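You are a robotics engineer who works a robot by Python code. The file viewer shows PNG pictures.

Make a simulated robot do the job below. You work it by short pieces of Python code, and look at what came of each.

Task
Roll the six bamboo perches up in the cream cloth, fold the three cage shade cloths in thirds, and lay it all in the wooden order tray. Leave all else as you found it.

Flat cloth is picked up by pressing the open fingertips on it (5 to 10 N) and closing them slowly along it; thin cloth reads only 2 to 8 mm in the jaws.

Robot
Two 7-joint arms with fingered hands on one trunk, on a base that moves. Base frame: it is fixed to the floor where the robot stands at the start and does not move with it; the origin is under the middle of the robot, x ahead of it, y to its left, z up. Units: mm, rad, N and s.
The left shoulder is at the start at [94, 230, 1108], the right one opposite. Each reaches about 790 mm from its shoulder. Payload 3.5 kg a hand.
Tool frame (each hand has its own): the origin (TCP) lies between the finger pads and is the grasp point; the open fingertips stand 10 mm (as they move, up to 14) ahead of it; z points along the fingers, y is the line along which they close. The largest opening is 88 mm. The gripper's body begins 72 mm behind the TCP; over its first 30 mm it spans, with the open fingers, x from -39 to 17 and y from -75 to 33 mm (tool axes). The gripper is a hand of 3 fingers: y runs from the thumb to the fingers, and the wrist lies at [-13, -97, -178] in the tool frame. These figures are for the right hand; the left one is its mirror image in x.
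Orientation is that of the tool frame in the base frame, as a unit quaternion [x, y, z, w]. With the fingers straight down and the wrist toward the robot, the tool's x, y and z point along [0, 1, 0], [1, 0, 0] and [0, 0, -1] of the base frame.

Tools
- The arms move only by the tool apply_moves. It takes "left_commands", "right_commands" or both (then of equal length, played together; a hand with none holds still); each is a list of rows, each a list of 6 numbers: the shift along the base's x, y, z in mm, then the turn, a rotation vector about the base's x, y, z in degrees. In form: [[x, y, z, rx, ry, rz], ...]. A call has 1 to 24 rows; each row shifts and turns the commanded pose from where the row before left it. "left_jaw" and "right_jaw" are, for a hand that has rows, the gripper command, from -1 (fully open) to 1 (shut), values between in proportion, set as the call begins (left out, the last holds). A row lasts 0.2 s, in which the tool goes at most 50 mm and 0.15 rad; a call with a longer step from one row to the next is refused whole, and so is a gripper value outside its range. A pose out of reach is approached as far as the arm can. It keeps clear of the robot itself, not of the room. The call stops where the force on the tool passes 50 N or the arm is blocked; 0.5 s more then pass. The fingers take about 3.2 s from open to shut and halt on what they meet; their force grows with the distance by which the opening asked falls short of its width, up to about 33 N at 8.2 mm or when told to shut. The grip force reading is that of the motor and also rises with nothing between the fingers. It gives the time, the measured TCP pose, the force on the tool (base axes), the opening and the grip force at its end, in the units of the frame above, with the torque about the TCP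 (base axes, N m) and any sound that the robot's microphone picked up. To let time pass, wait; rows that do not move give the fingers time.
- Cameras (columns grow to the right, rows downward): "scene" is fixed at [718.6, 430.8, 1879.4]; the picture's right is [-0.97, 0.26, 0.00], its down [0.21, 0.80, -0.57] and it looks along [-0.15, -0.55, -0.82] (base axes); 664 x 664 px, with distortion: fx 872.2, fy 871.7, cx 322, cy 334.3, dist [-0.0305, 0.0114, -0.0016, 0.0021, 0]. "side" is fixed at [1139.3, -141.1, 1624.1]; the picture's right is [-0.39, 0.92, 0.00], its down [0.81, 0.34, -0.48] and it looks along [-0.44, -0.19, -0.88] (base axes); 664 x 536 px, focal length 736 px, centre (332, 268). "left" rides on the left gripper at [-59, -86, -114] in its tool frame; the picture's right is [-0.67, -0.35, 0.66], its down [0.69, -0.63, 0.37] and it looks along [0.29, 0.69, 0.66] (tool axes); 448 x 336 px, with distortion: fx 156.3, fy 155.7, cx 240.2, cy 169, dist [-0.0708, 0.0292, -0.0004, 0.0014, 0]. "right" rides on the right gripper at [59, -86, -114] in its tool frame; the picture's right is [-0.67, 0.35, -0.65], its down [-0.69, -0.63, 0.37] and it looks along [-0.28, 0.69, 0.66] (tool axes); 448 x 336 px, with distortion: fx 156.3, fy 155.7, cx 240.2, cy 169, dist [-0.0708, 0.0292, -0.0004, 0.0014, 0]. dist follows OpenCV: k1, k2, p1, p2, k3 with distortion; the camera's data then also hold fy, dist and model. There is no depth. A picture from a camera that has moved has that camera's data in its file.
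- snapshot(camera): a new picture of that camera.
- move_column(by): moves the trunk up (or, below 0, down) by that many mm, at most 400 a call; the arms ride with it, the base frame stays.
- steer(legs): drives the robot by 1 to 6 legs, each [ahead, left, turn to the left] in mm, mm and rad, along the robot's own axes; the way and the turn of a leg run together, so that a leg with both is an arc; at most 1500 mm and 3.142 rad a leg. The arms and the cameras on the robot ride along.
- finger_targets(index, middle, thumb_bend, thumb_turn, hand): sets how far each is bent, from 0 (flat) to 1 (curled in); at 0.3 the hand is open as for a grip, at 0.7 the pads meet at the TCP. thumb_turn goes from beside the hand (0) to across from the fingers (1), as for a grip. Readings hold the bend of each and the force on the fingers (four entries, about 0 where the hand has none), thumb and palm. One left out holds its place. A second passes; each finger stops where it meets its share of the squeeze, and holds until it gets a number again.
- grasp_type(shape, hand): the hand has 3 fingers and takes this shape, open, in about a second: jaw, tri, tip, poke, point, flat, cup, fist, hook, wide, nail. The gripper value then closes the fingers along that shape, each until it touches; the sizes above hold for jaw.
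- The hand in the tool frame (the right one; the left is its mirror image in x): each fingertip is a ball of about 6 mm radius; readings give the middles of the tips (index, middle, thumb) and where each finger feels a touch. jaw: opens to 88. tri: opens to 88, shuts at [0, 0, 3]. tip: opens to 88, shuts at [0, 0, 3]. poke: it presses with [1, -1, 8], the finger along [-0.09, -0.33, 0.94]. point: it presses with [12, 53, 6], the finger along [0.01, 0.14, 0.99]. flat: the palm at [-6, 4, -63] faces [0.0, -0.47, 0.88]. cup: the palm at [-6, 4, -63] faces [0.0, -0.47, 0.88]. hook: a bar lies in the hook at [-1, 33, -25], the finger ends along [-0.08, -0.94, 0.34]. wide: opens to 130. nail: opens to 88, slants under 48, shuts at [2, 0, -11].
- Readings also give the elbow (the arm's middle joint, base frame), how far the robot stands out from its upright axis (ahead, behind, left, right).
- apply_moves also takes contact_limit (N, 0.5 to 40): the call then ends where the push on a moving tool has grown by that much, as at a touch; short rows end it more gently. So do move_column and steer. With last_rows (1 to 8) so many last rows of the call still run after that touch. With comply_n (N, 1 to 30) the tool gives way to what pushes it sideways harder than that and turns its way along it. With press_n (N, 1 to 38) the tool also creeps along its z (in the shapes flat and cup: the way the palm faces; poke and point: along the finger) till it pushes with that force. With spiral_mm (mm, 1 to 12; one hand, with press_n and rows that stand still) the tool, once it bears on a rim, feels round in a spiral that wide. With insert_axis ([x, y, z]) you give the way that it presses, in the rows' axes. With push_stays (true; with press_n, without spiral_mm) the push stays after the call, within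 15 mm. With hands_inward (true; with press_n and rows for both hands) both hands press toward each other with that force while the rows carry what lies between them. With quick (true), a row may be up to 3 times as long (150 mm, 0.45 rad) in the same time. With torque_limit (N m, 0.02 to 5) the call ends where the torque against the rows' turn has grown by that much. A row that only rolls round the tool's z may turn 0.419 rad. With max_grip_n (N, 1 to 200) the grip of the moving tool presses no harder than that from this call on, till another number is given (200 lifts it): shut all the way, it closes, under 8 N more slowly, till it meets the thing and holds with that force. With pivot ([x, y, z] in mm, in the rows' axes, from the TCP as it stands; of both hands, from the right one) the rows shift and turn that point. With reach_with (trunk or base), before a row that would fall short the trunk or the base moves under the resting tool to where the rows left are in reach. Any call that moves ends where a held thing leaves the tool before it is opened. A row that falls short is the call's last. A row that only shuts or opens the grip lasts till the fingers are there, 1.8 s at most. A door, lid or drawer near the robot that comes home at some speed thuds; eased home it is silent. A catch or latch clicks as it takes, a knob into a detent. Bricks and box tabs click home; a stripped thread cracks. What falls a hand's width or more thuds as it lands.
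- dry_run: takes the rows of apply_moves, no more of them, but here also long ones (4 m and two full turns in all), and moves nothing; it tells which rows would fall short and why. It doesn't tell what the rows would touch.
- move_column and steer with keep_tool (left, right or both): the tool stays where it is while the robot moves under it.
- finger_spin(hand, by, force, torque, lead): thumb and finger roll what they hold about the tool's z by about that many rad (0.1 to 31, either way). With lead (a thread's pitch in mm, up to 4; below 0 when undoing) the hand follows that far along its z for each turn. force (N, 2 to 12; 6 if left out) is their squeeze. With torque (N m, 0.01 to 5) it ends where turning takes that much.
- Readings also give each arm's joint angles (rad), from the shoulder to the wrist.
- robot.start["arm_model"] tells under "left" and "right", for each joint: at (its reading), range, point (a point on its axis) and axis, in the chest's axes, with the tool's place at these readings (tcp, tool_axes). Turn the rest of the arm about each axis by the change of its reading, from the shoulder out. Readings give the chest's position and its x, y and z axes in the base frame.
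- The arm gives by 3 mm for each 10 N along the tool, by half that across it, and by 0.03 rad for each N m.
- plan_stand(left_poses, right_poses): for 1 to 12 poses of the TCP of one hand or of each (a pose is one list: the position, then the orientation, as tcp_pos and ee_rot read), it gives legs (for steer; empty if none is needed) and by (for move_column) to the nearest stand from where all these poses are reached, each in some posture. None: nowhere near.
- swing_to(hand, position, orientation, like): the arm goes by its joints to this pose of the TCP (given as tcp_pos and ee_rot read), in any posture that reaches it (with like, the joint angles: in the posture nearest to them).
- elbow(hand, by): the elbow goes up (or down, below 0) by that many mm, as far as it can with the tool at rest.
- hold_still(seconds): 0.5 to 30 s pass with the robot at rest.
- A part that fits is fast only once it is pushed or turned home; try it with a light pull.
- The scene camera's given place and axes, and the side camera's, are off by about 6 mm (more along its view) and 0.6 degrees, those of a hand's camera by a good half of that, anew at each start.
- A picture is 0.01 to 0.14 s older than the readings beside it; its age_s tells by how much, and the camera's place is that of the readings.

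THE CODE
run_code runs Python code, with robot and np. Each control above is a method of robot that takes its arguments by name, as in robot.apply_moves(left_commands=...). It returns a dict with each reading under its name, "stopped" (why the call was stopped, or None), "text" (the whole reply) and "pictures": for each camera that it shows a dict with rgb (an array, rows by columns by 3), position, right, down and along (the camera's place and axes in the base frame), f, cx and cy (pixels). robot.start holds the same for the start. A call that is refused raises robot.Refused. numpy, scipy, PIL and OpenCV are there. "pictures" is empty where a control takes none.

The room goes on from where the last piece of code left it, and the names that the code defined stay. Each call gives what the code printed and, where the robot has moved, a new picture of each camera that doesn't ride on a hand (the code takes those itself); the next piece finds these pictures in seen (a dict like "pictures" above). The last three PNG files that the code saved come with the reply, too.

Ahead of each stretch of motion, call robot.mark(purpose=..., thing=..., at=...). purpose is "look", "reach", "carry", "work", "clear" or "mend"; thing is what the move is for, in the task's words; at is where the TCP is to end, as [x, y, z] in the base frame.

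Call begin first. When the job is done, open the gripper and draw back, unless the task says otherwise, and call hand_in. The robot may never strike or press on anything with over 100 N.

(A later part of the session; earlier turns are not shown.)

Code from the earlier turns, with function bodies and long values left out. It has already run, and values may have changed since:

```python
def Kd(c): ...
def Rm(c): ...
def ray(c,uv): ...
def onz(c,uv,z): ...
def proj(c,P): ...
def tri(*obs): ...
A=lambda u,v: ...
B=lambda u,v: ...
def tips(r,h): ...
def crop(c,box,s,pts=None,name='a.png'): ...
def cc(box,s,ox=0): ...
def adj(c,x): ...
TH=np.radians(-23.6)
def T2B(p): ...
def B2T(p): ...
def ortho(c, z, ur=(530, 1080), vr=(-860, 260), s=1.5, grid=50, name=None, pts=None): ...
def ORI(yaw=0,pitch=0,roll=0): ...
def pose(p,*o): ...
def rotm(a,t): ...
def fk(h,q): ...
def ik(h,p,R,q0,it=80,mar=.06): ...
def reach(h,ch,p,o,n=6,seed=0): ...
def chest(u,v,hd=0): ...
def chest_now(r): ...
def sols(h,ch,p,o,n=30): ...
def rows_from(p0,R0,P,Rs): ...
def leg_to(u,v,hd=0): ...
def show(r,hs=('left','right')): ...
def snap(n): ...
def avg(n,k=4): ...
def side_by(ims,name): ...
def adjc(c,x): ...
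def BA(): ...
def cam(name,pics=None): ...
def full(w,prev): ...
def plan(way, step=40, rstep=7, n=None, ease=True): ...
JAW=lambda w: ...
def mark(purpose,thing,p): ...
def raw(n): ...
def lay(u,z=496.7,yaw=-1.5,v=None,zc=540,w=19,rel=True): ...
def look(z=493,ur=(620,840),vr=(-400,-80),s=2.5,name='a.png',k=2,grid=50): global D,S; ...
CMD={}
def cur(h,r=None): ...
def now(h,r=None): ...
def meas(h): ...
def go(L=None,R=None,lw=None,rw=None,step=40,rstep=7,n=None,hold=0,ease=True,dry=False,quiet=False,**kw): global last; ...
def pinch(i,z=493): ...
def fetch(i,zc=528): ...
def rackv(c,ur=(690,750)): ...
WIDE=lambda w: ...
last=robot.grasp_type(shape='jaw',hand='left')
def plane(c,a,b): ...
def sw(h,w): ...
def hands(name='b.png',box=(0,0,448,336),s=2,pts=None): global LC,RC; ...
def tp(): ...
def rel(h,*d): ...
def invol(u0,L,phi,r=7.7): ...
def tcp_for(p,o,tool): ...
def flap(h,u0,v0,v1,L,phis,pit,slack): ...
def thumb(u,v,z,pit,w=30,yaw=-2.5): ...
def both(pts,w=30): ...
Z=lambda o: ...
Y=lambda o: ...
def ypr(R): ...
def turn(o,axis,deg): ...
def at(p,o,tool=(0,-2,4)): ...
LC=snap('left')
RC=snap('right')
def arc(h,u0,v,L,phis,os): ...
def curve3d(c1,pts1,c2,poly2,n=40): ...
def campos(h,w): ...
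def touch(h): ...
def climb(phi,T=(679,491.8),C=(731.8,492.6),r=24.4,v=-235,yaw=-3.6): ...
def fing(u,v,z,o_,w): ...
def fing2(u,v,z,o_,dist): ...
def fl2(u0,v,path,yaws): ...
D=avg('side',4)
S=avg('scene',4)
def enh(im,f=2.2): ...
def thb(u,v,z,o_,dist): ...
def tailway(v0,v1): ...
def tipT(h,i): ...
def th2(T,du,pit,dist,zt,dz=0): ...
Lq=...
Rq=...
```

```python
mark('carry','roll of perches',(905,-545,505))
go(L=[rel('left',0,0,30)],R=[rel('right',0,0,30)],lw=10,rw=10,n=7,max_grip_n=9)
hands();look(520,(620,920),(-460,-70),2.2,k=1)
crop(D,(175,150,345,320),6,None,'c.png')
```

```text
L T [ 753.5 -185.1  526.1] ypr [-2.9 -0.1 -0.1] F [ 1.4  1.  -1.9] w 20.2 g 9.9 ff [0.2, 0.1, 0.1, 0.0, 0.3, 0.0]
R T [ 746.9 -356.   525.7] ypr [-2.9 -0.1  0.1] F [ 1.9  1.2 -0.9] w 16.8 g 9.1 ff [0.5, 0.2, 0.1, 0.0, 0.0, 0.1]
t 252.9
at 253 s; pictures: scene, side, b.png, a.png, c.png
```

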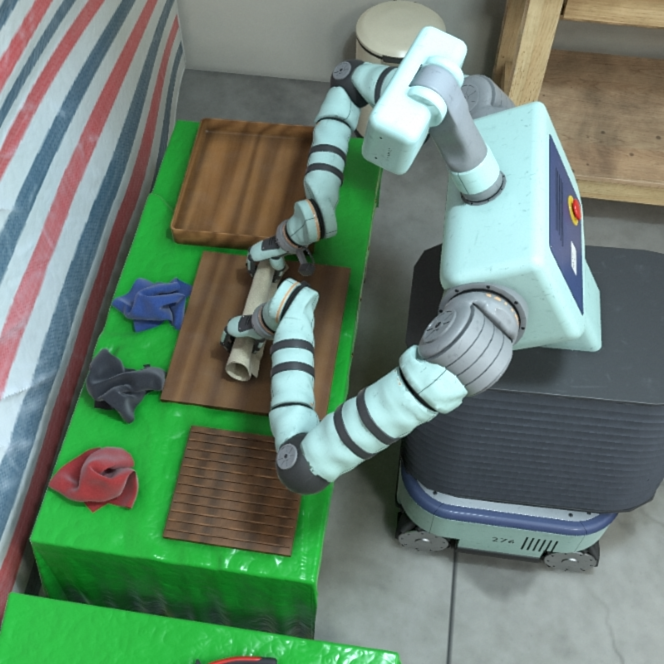

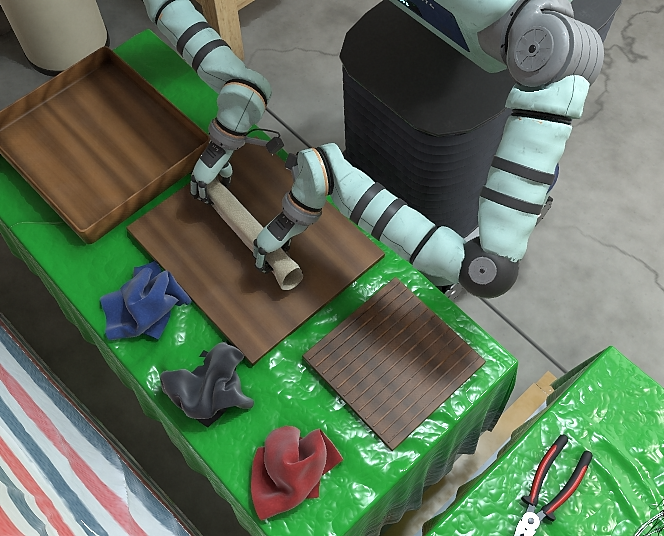

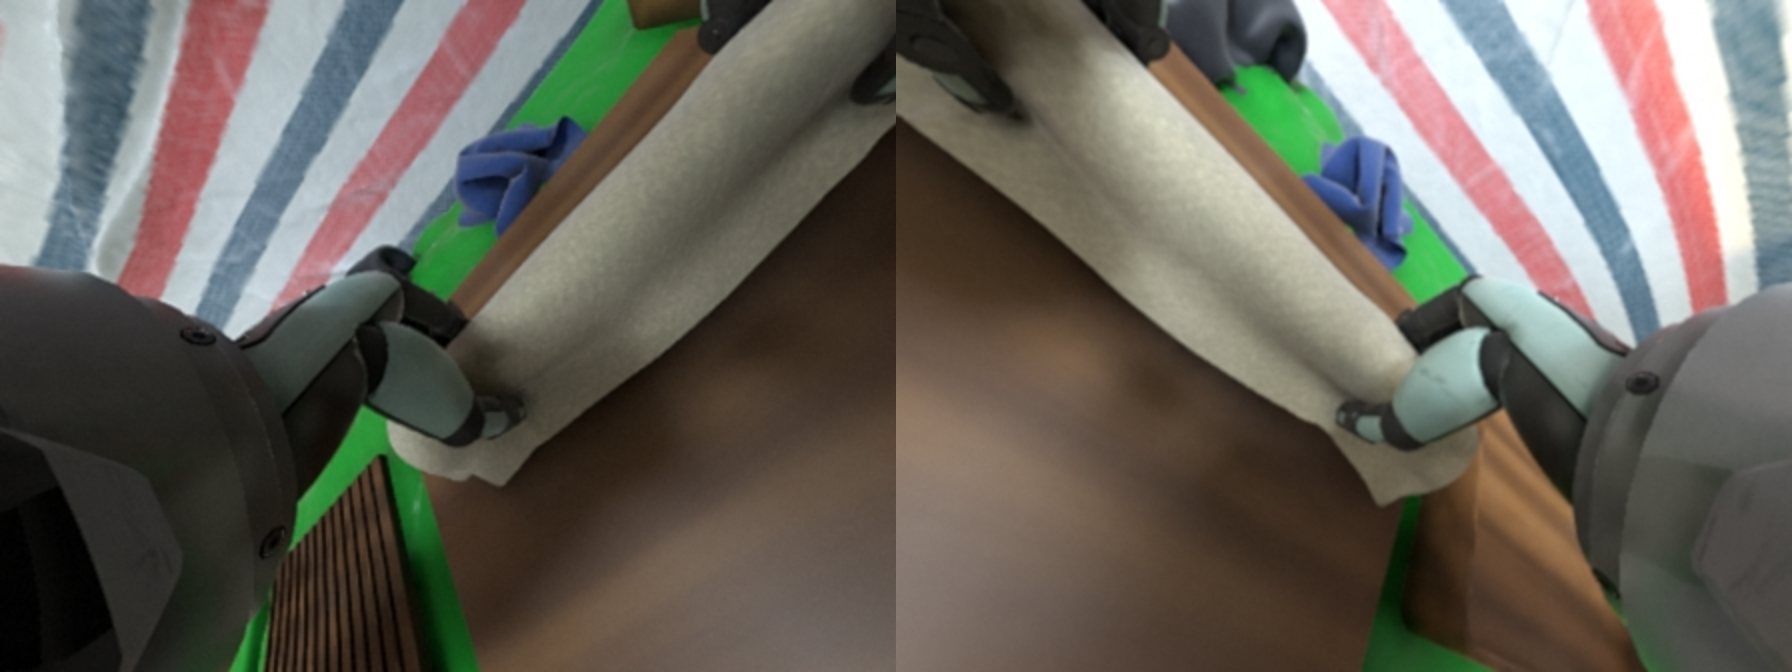

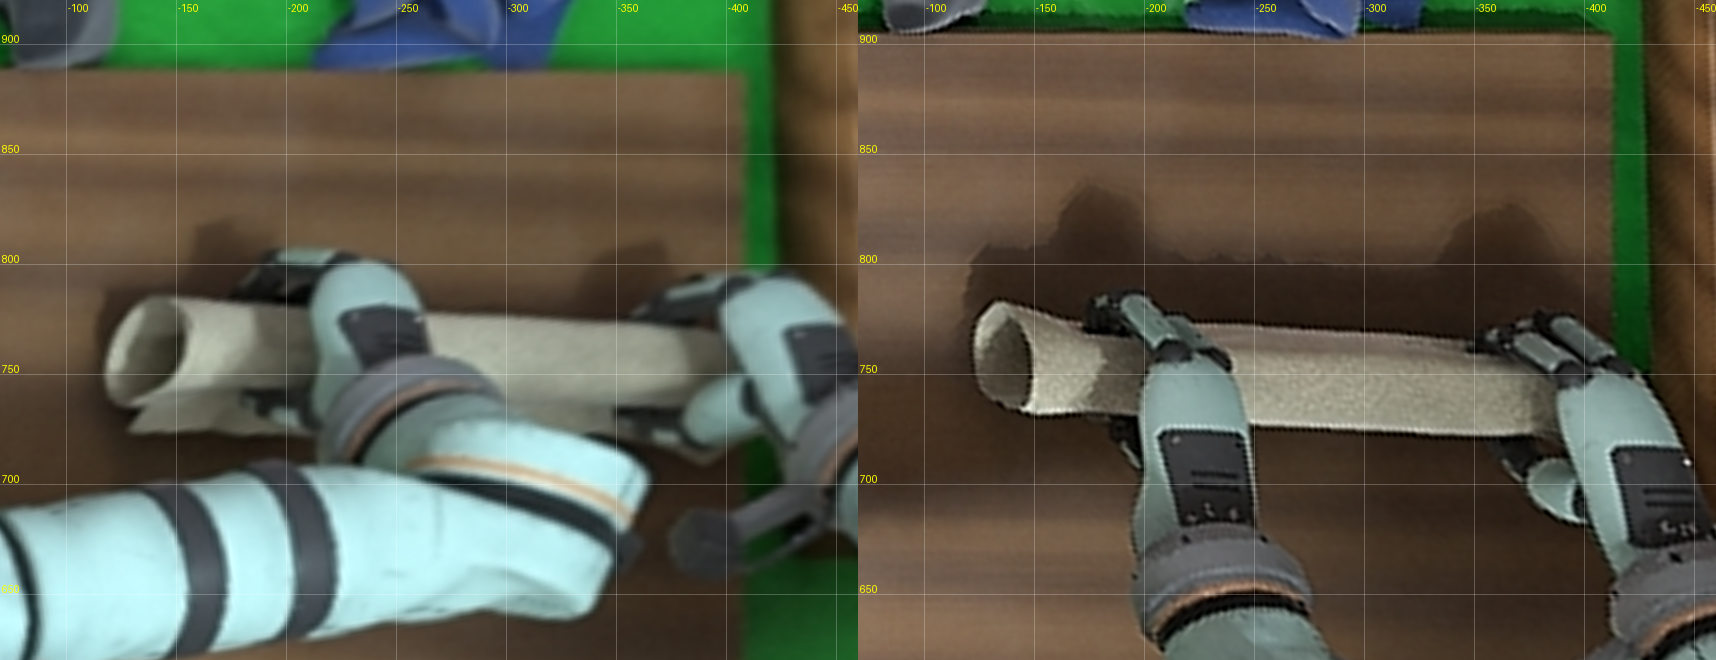

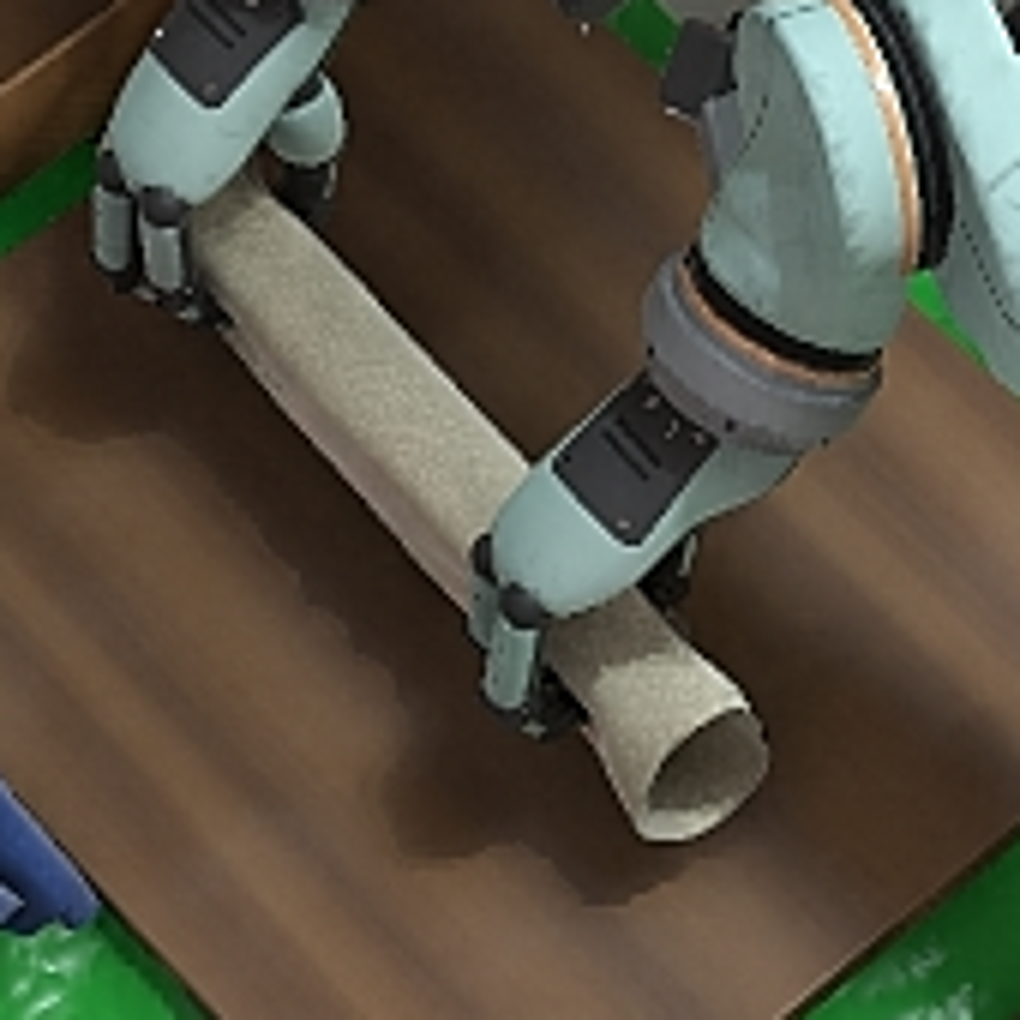

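```python
print(B2T(last['left_elbow']),B2T(last['right_elbow']))
go(L=[rel('left',25,-10,48)],R=[rel('right',25,-10,48)],n=5)
last=robot.steer(legs=[leg_to(212,-485)]);CMD.clear();show(last)
print(B2T(np.r_[last['robot x, y, heading'][:2],0]),np.degrees(last['robot x, y, heading'][2]-TH))
hands();look(517,(640,1000),(-830,-430),2.2,k=2)
```

```text
[587.  112.4 696. ] [ 612.3 -637.2  790. ]
L T [ 778.4 -195.5  573.8] ypr [-2.9 -0.1 -0.1] F [ 0.8 -0.8 -2.6] w 20.2 g 8.9 ff [0.1, 0.2, 0.0, 0.0, 0.2, 0.0]
R T [ 771.9 -366.4  573.6] ypr [-2.9 -0.1  0.2] F [ 1.2  1.3 -0.4] w 15.4 g 8.6 ff [0.6, 0.3, 0.0, 0.0, 0.1, 0.0]
t 254.7
L T [ 780.7 -450.5  573.7] ypr [-2.8 -0.1 -0.1] F [ 1.1 -0.1 -1.4] w 19.9 g 8.7 ff [0.2, 0.0, 0.0, 0.1, 0.1, 0.0]
R T [ 774.4 -621.2  572.9] ypr [-2.8 -0.1  0.2] F [ 1.1 -1.8 -1.2] w 15.1 g 9.1 ff [0.6, 0.4, 0.0, 0.0, 0.1, 0.0]
t 261.8
[ 212.1 -489.2    0. ] 0.45250507671474155
at 262 s; pictures: scene, side, b.png, a.png
```

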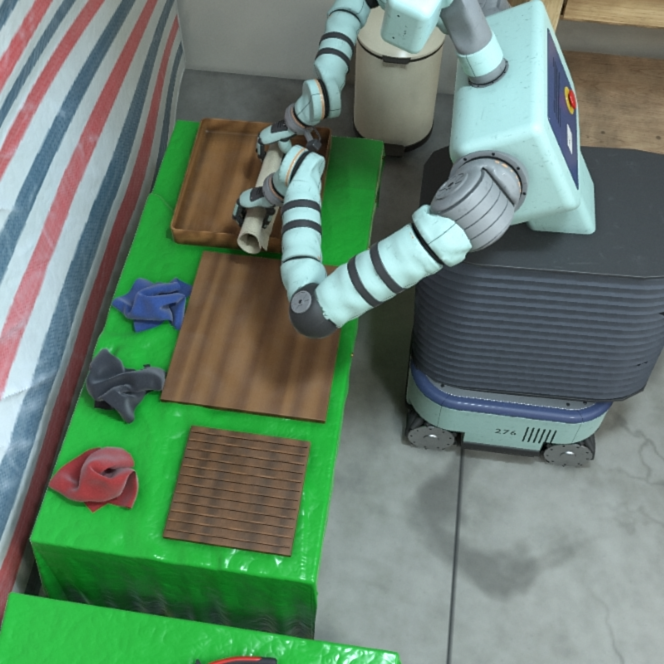

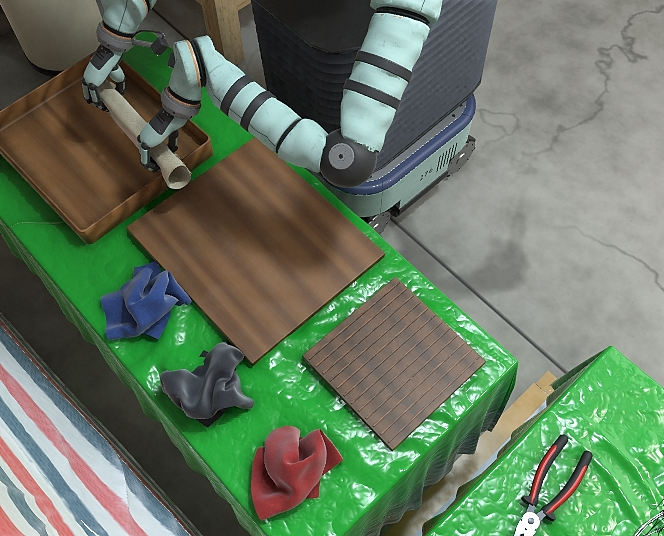

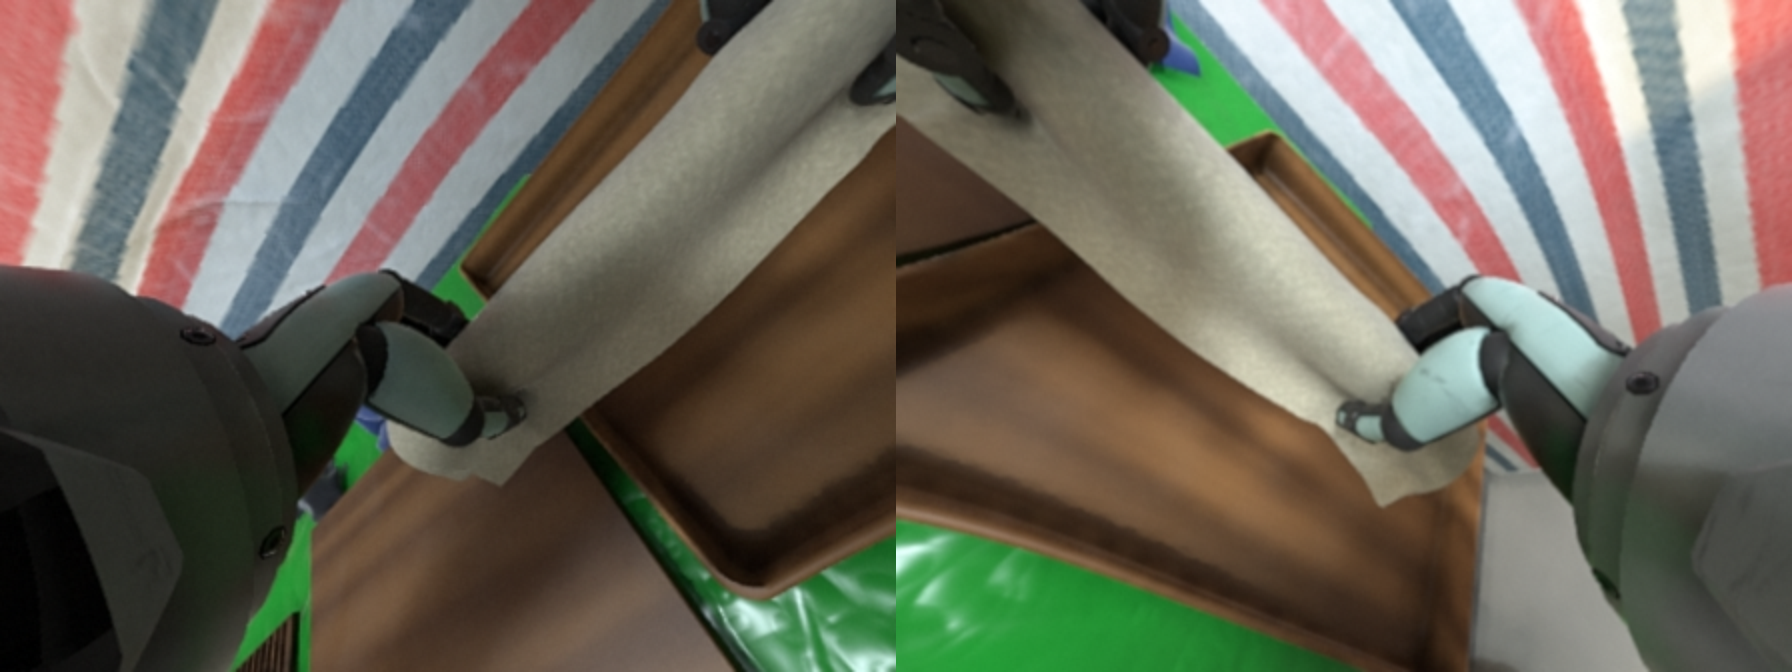

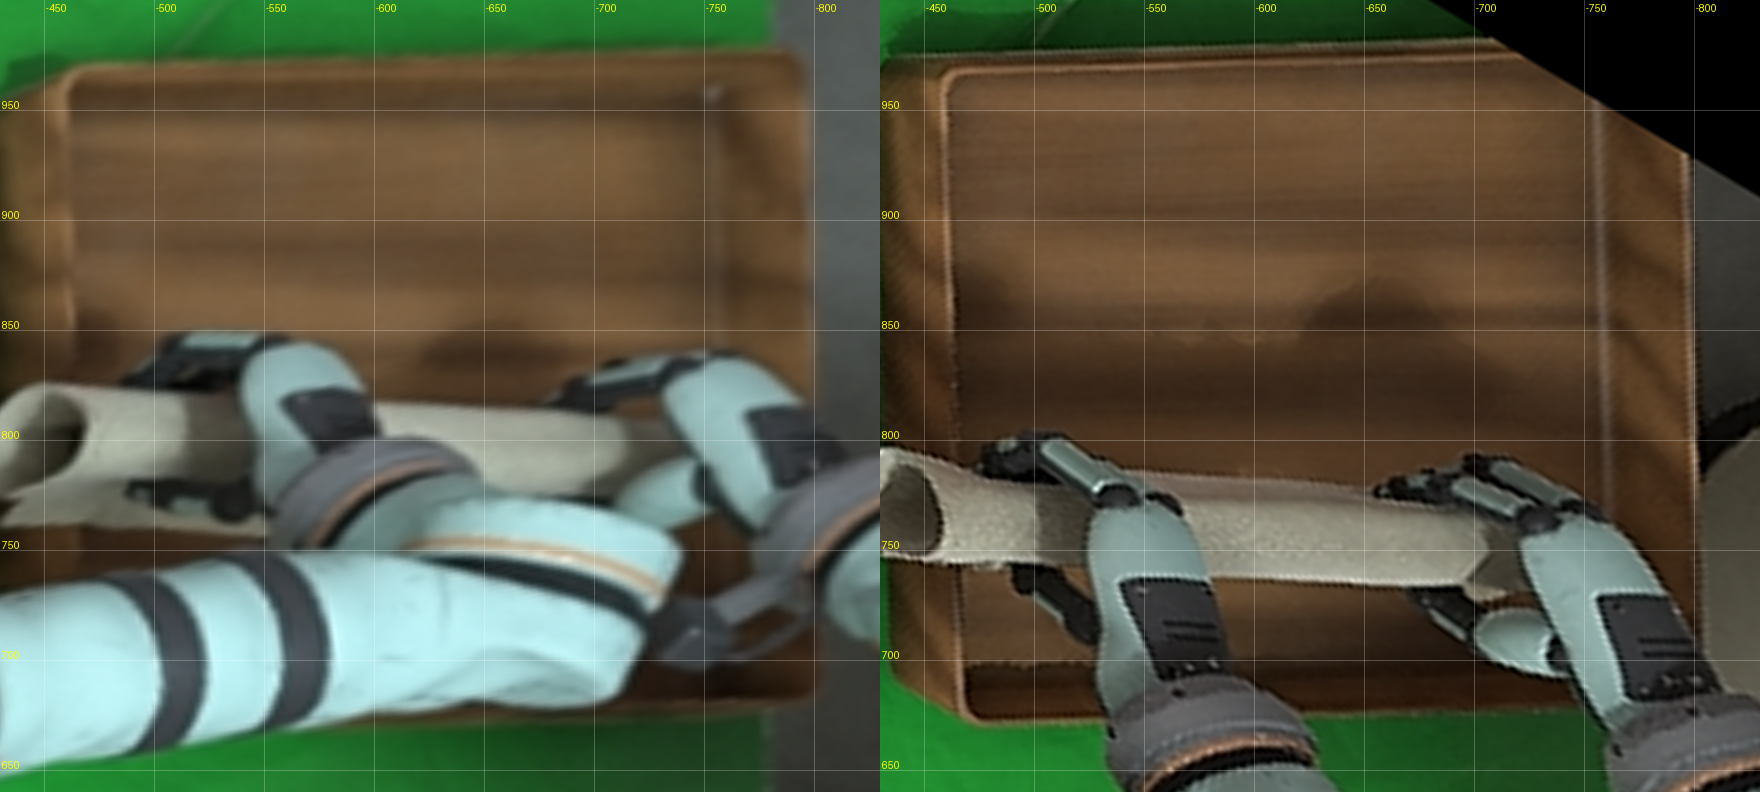

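```python
def two(u,z,p,vc=-632,half=85.4,yaw=1.3):
    dd=half*np.sin(np.radians(yaw))
    return (u-dd,vc+half,z+0.8,yaw+.3,p,0),(u+dd,vc-half,z,yaw+.3,p,0)
wl,wr=zip(*[two(870,572,-8,-605,yaw=0),two(930,552,-14),two(934,524,-18)])
go(L=wl,R=wr,n=10,dry=True)
mark('carry','roll of perches',(916,-547,499))
go(L=wl,R=wr,n=10)
hands();look(500,(780,1000),(-830,-430),2.2,k=1)
```

```text
10 every row is in reach
left fingertips at the last pose, as now bent (base frame): [[649.0, -885.0, 527.0], [653.0, -871.0, 527.0], [624.0, -871.0, 519.0]]
right fingertips at the last pose, as now bent (base frame): [[584.0, -1032.0, 525.0], [576.0, -1045.0, 525.0], [559.0, -1027.0, 518.0]]
L T [ 932.3 -546.1  524.6] ypr [  1.5 -18.    0.1] F [ 0.7  1.4 -1.1] w 19.9 g 8.8 ff [0.3, 0.0, 0.0, 0.1, 0.2, 0.0]
R T [ 936.6 -716.7  524.1] ypr [  1.7 -17.8  -0.1] F [ 1.6 -1.1 -0.1] w 15.1 g 9.7 ff [0.7, 0.5, 0.0, 0.1, 0.0, 0.0]
t 265.0
at 265 s; pictures: scene, side, b.png, a.png
```

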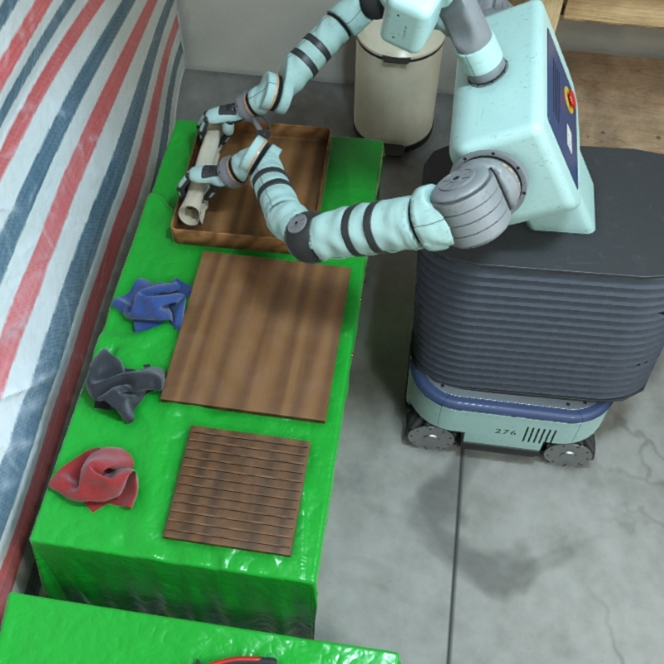

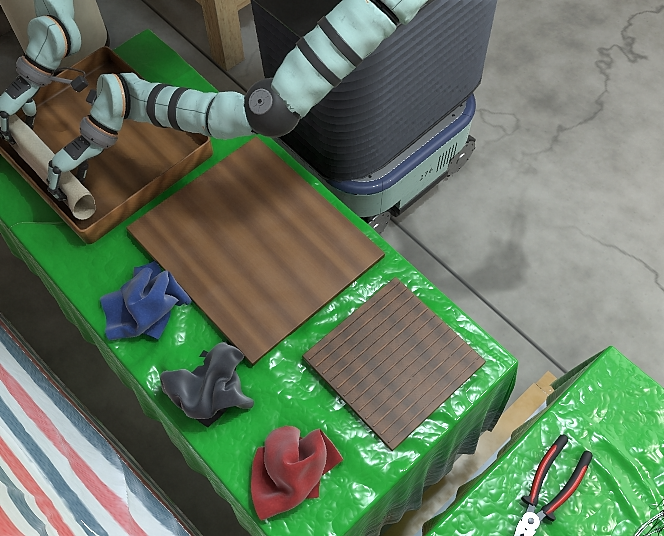

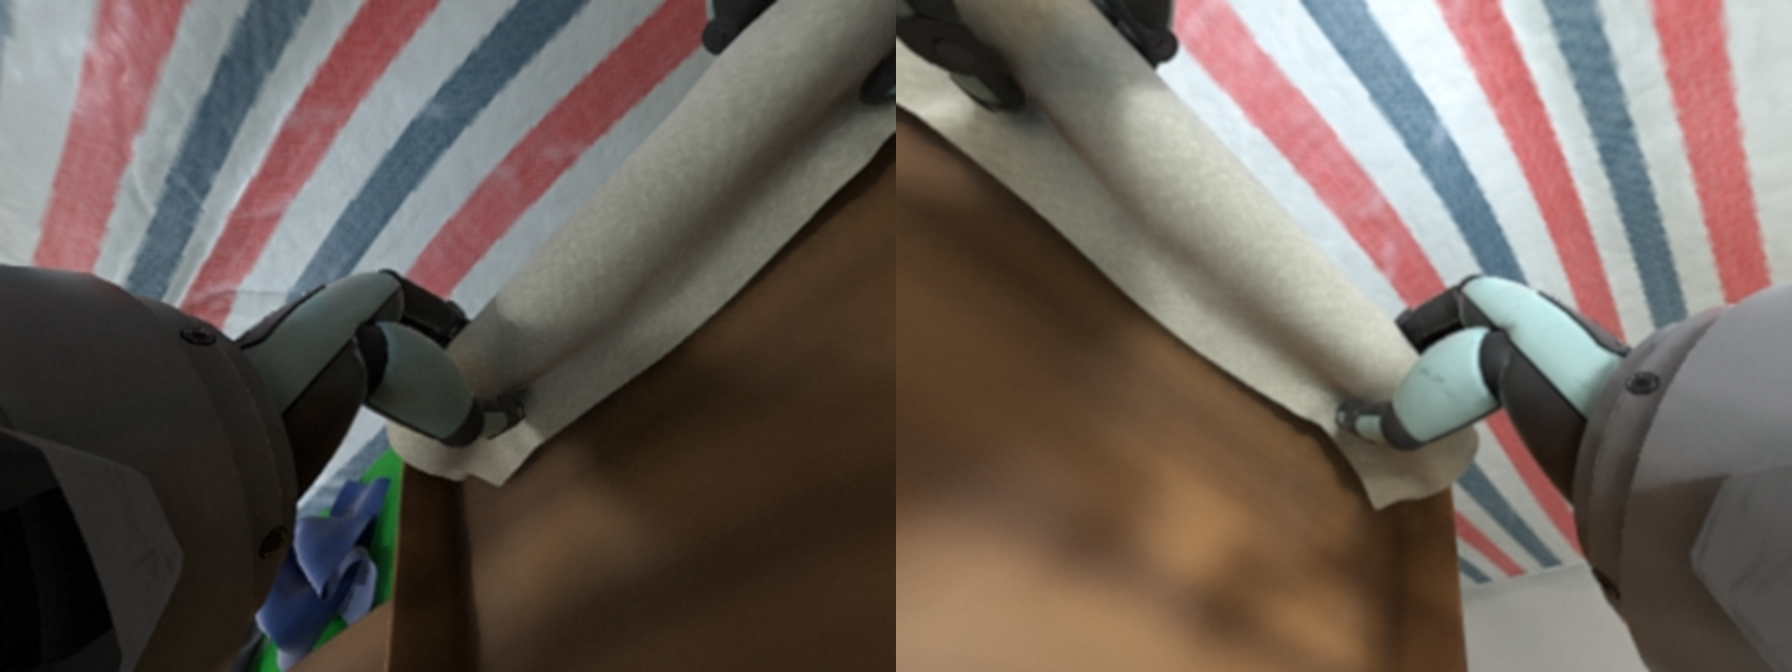

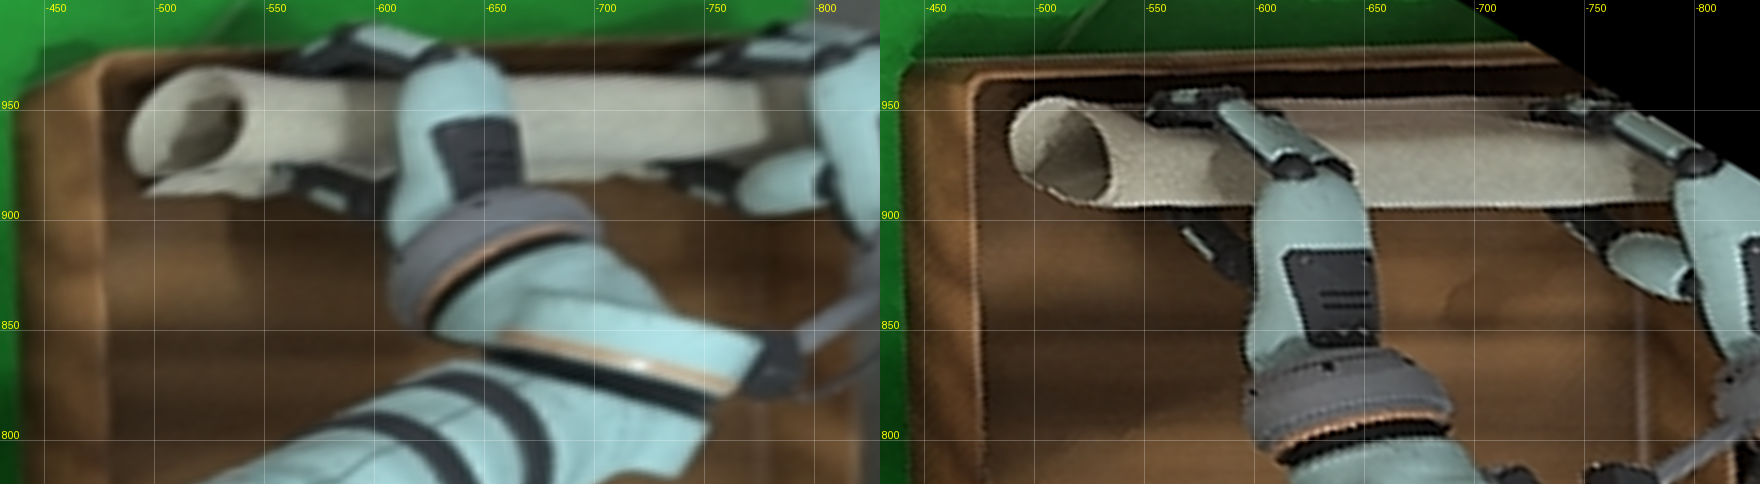

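```python
f1=cc((0,0),2);f2=cc((0,0),2,896)
print(curve3d(S,[tuple(proj(S,T2B(p))[0]) for p in[(911,-495,500),(912,-530,500),(919,-680,500),(919,-710,500)]],LC,[f1(*p) for p in[(500,486),(540,445),(620,385),(700,325),(780,245),(860,170),(895,135)]]).round(1))
print(curve3d(S,[tuple(proj(S,T2B(p))[0]) for p in[(919,-680,500),(919,-710,500)]],RC,[f2(*p) for p in[(1378,508),(1330,433),(1260,395),(1180,338),(1100,268),(1000,175),(900,110)]]).round(1))
# tray floor: foot of the right wall seen from two cameras
crop(D,(0,30,130,150),7,None,'a.png')
for z in(478,481,484): print(z,B2T(onz(RC,f2(1405,600),z)),B2T(onz(LC,f1(470,600),z)),B2T(onz(D,proj(D,T2B((840,-776,500)))[0],z)))
```

```text
[[ 915.2 -506.4  486.5    0.1]
 [ 914.  -535.7  493.5    0.2]
 [ 921.  -686.4  493.5    0.3]
 [ 918.4 -708.   502.     0.2]]
[[ 920.6 -684.9  495.     0.3]
 [ 917.6 -705.5  504.5    0.3]]
478 [ 890.6 -808.6  478. ] [ 876.3 -466.2  478. ] [ 834.9 -797.5  478. ]
481 [ 888.8 -805.2  481. ] [ 874.9 -469.5  481. ] [ 835.6 -794.6  481. ]
484 [ 887.1 -801.8  484. ] [ 873.4 -472.7  484. ] [ 836.3 -791.7  484. ]
at 265 s; pictures: a.png
```

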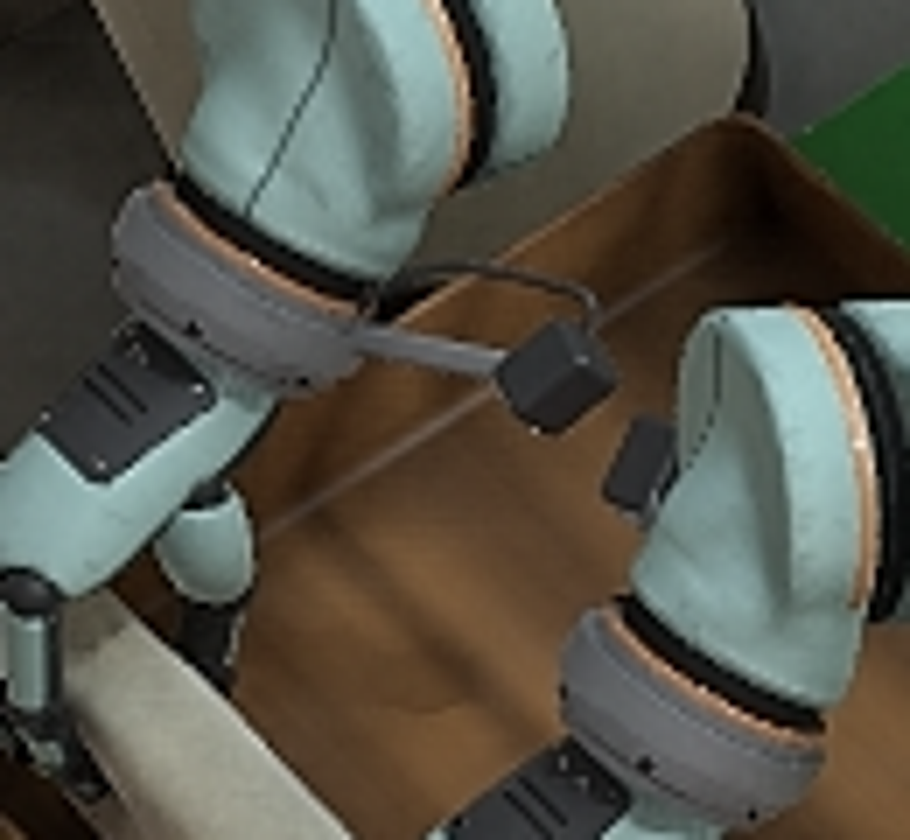

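```python
wl,wr=zip(*[two(936,513,-24),two(925,506,-28),two(916,498.5,-30)])
go(L=wl,R=wr,n=8,contact_limit=7)
hands();look(500,(780,1000),(-830,-430),2.2,k=1)
print([tipT(h,i).round(1) for h in('left','right') for i in range(3)])
```

```text
L T [ 914.1 -546.1  499.1] ypr [  1.6 -29.9  -0. ] F [ 0.5 -0.8 -0.5] w 19.9 g 8.2 ff [0.2, 0.0, 0.1, 0.0, 0.2, 0.0]
R T [ 918.3 -716.4  499.8] ypr [  1.6 -30.1   0. ] F [0.2 0.5 2.9] w 14.3 g 9.2 ff [0.5, 0.1, 0.0, 0.1, 0.0, 0.0]
t 267.6
[array([ 928. , -551.5,  503.8]), array([ 928. , -536.5,  503.7]), array([ 904.6, -548.2,  492.1]), array([ 930. , -711. ,  503.4]), array([ 928.3, -725.8,  501.6]), array([ 907.9, -716.5,  492. ])]
at 270 s; pictures: scene, side, b.png, a.png
```

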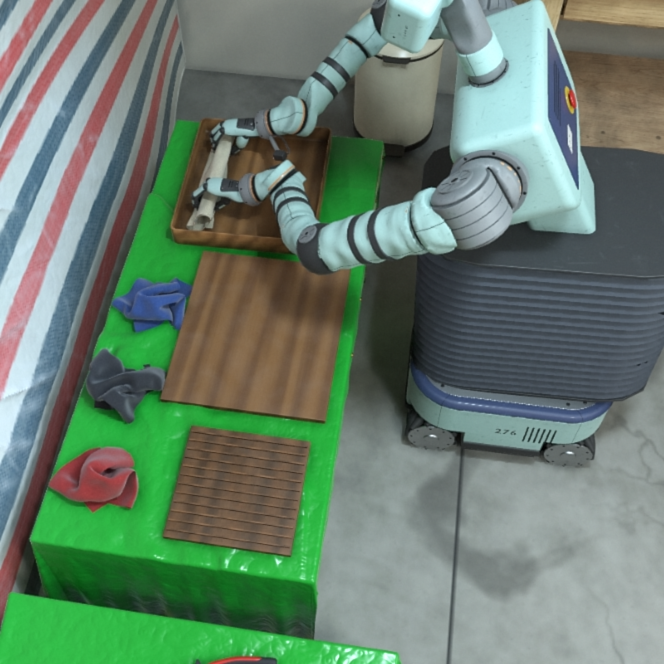

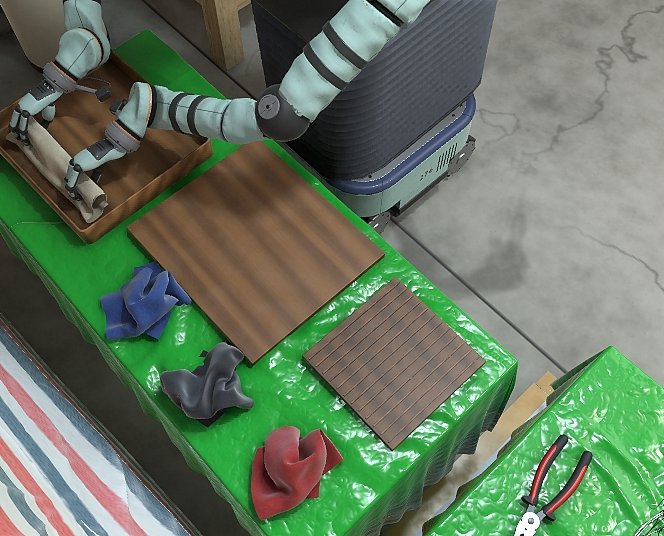

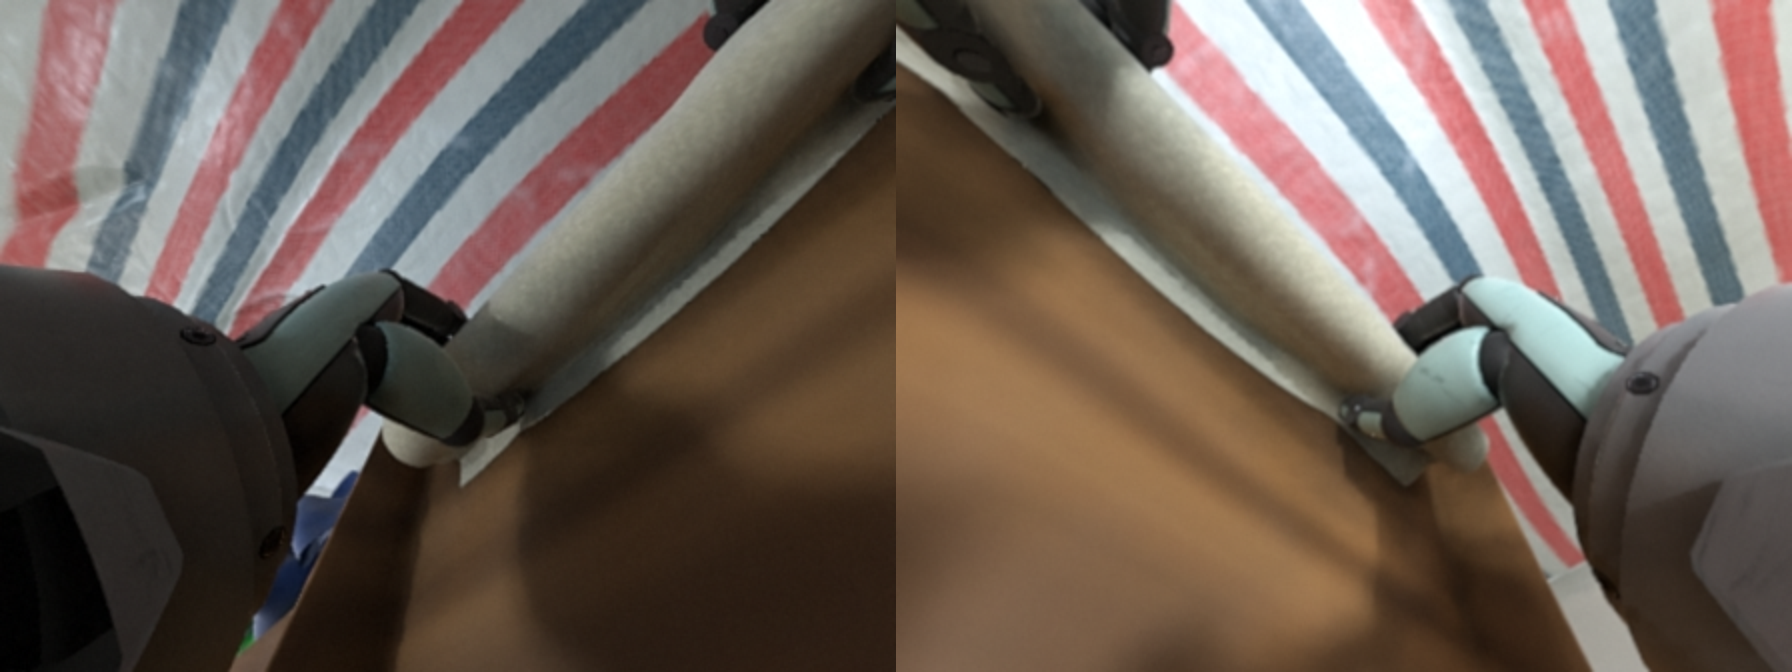

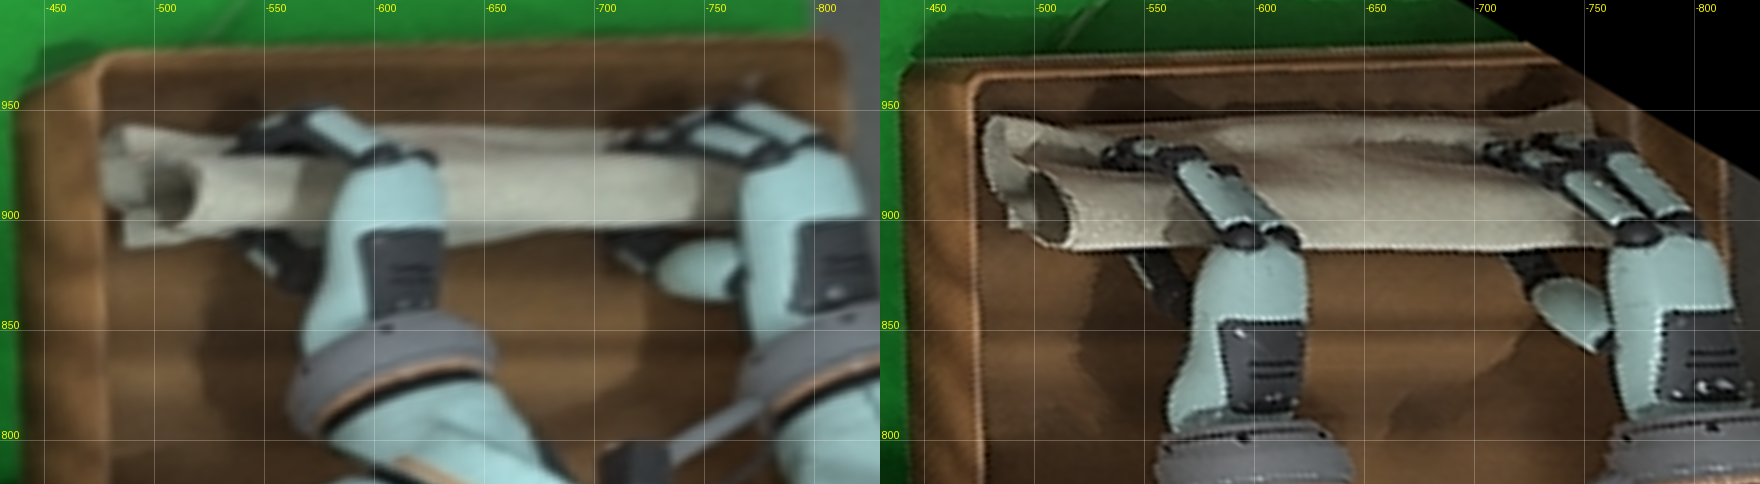

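```python
mark('mend','roll of perches',(920,-547,502))
wl,wr=zip(*[two(924,516,-35),two(936,526,-46)])
go(L=wl,R=wr,n=5)
hands();look(500,(780,1000),(-830,-430),2.2,k=1)
print([tipT(h,i).round(1) for h in('left','right') for i in range(3)],B2T(last['left_elbow']),B2T(last['right_elbow']))
side_by([crop(S,(165,170,235,250),8,None,None),crop(D,(50,160,130,240),8,None,None)],'c.png')
```

```text
L T [ 934.2 -546.   526.6] ypr [  1.6 -45.9   0.1] F [-0.9 -0.  -0.9] w 14.6 g 9.4 ff [0.1, 0.5, 0.0, 0.0, 0.0, 0.0]
R T [ 938.4 -716.4  526.1] ypr [  1.6 -45.9   0. ] F [-1.6 -2.  -1.2] w 10.9 g 3.1 ff [0.2, 0.6, 0.0, 0.1, 0.0, 0.0]
t 271.3
[array([ 945. , -550.8,  533.3]), array([ 944.6, -535.9,  533.6]), array([ 927.5, -546.7,  519. ]), array([ 946.8, -711.4,  530.7]), array([ 946.5, -725.3,  529.1]), array([ 929.7, -715.7,  514.9])] [ 616.9 -305.6  704. ] [ 554. -906.  721.]
at 274 s; pictures: scene, side, b.png, a.png, c.png
```

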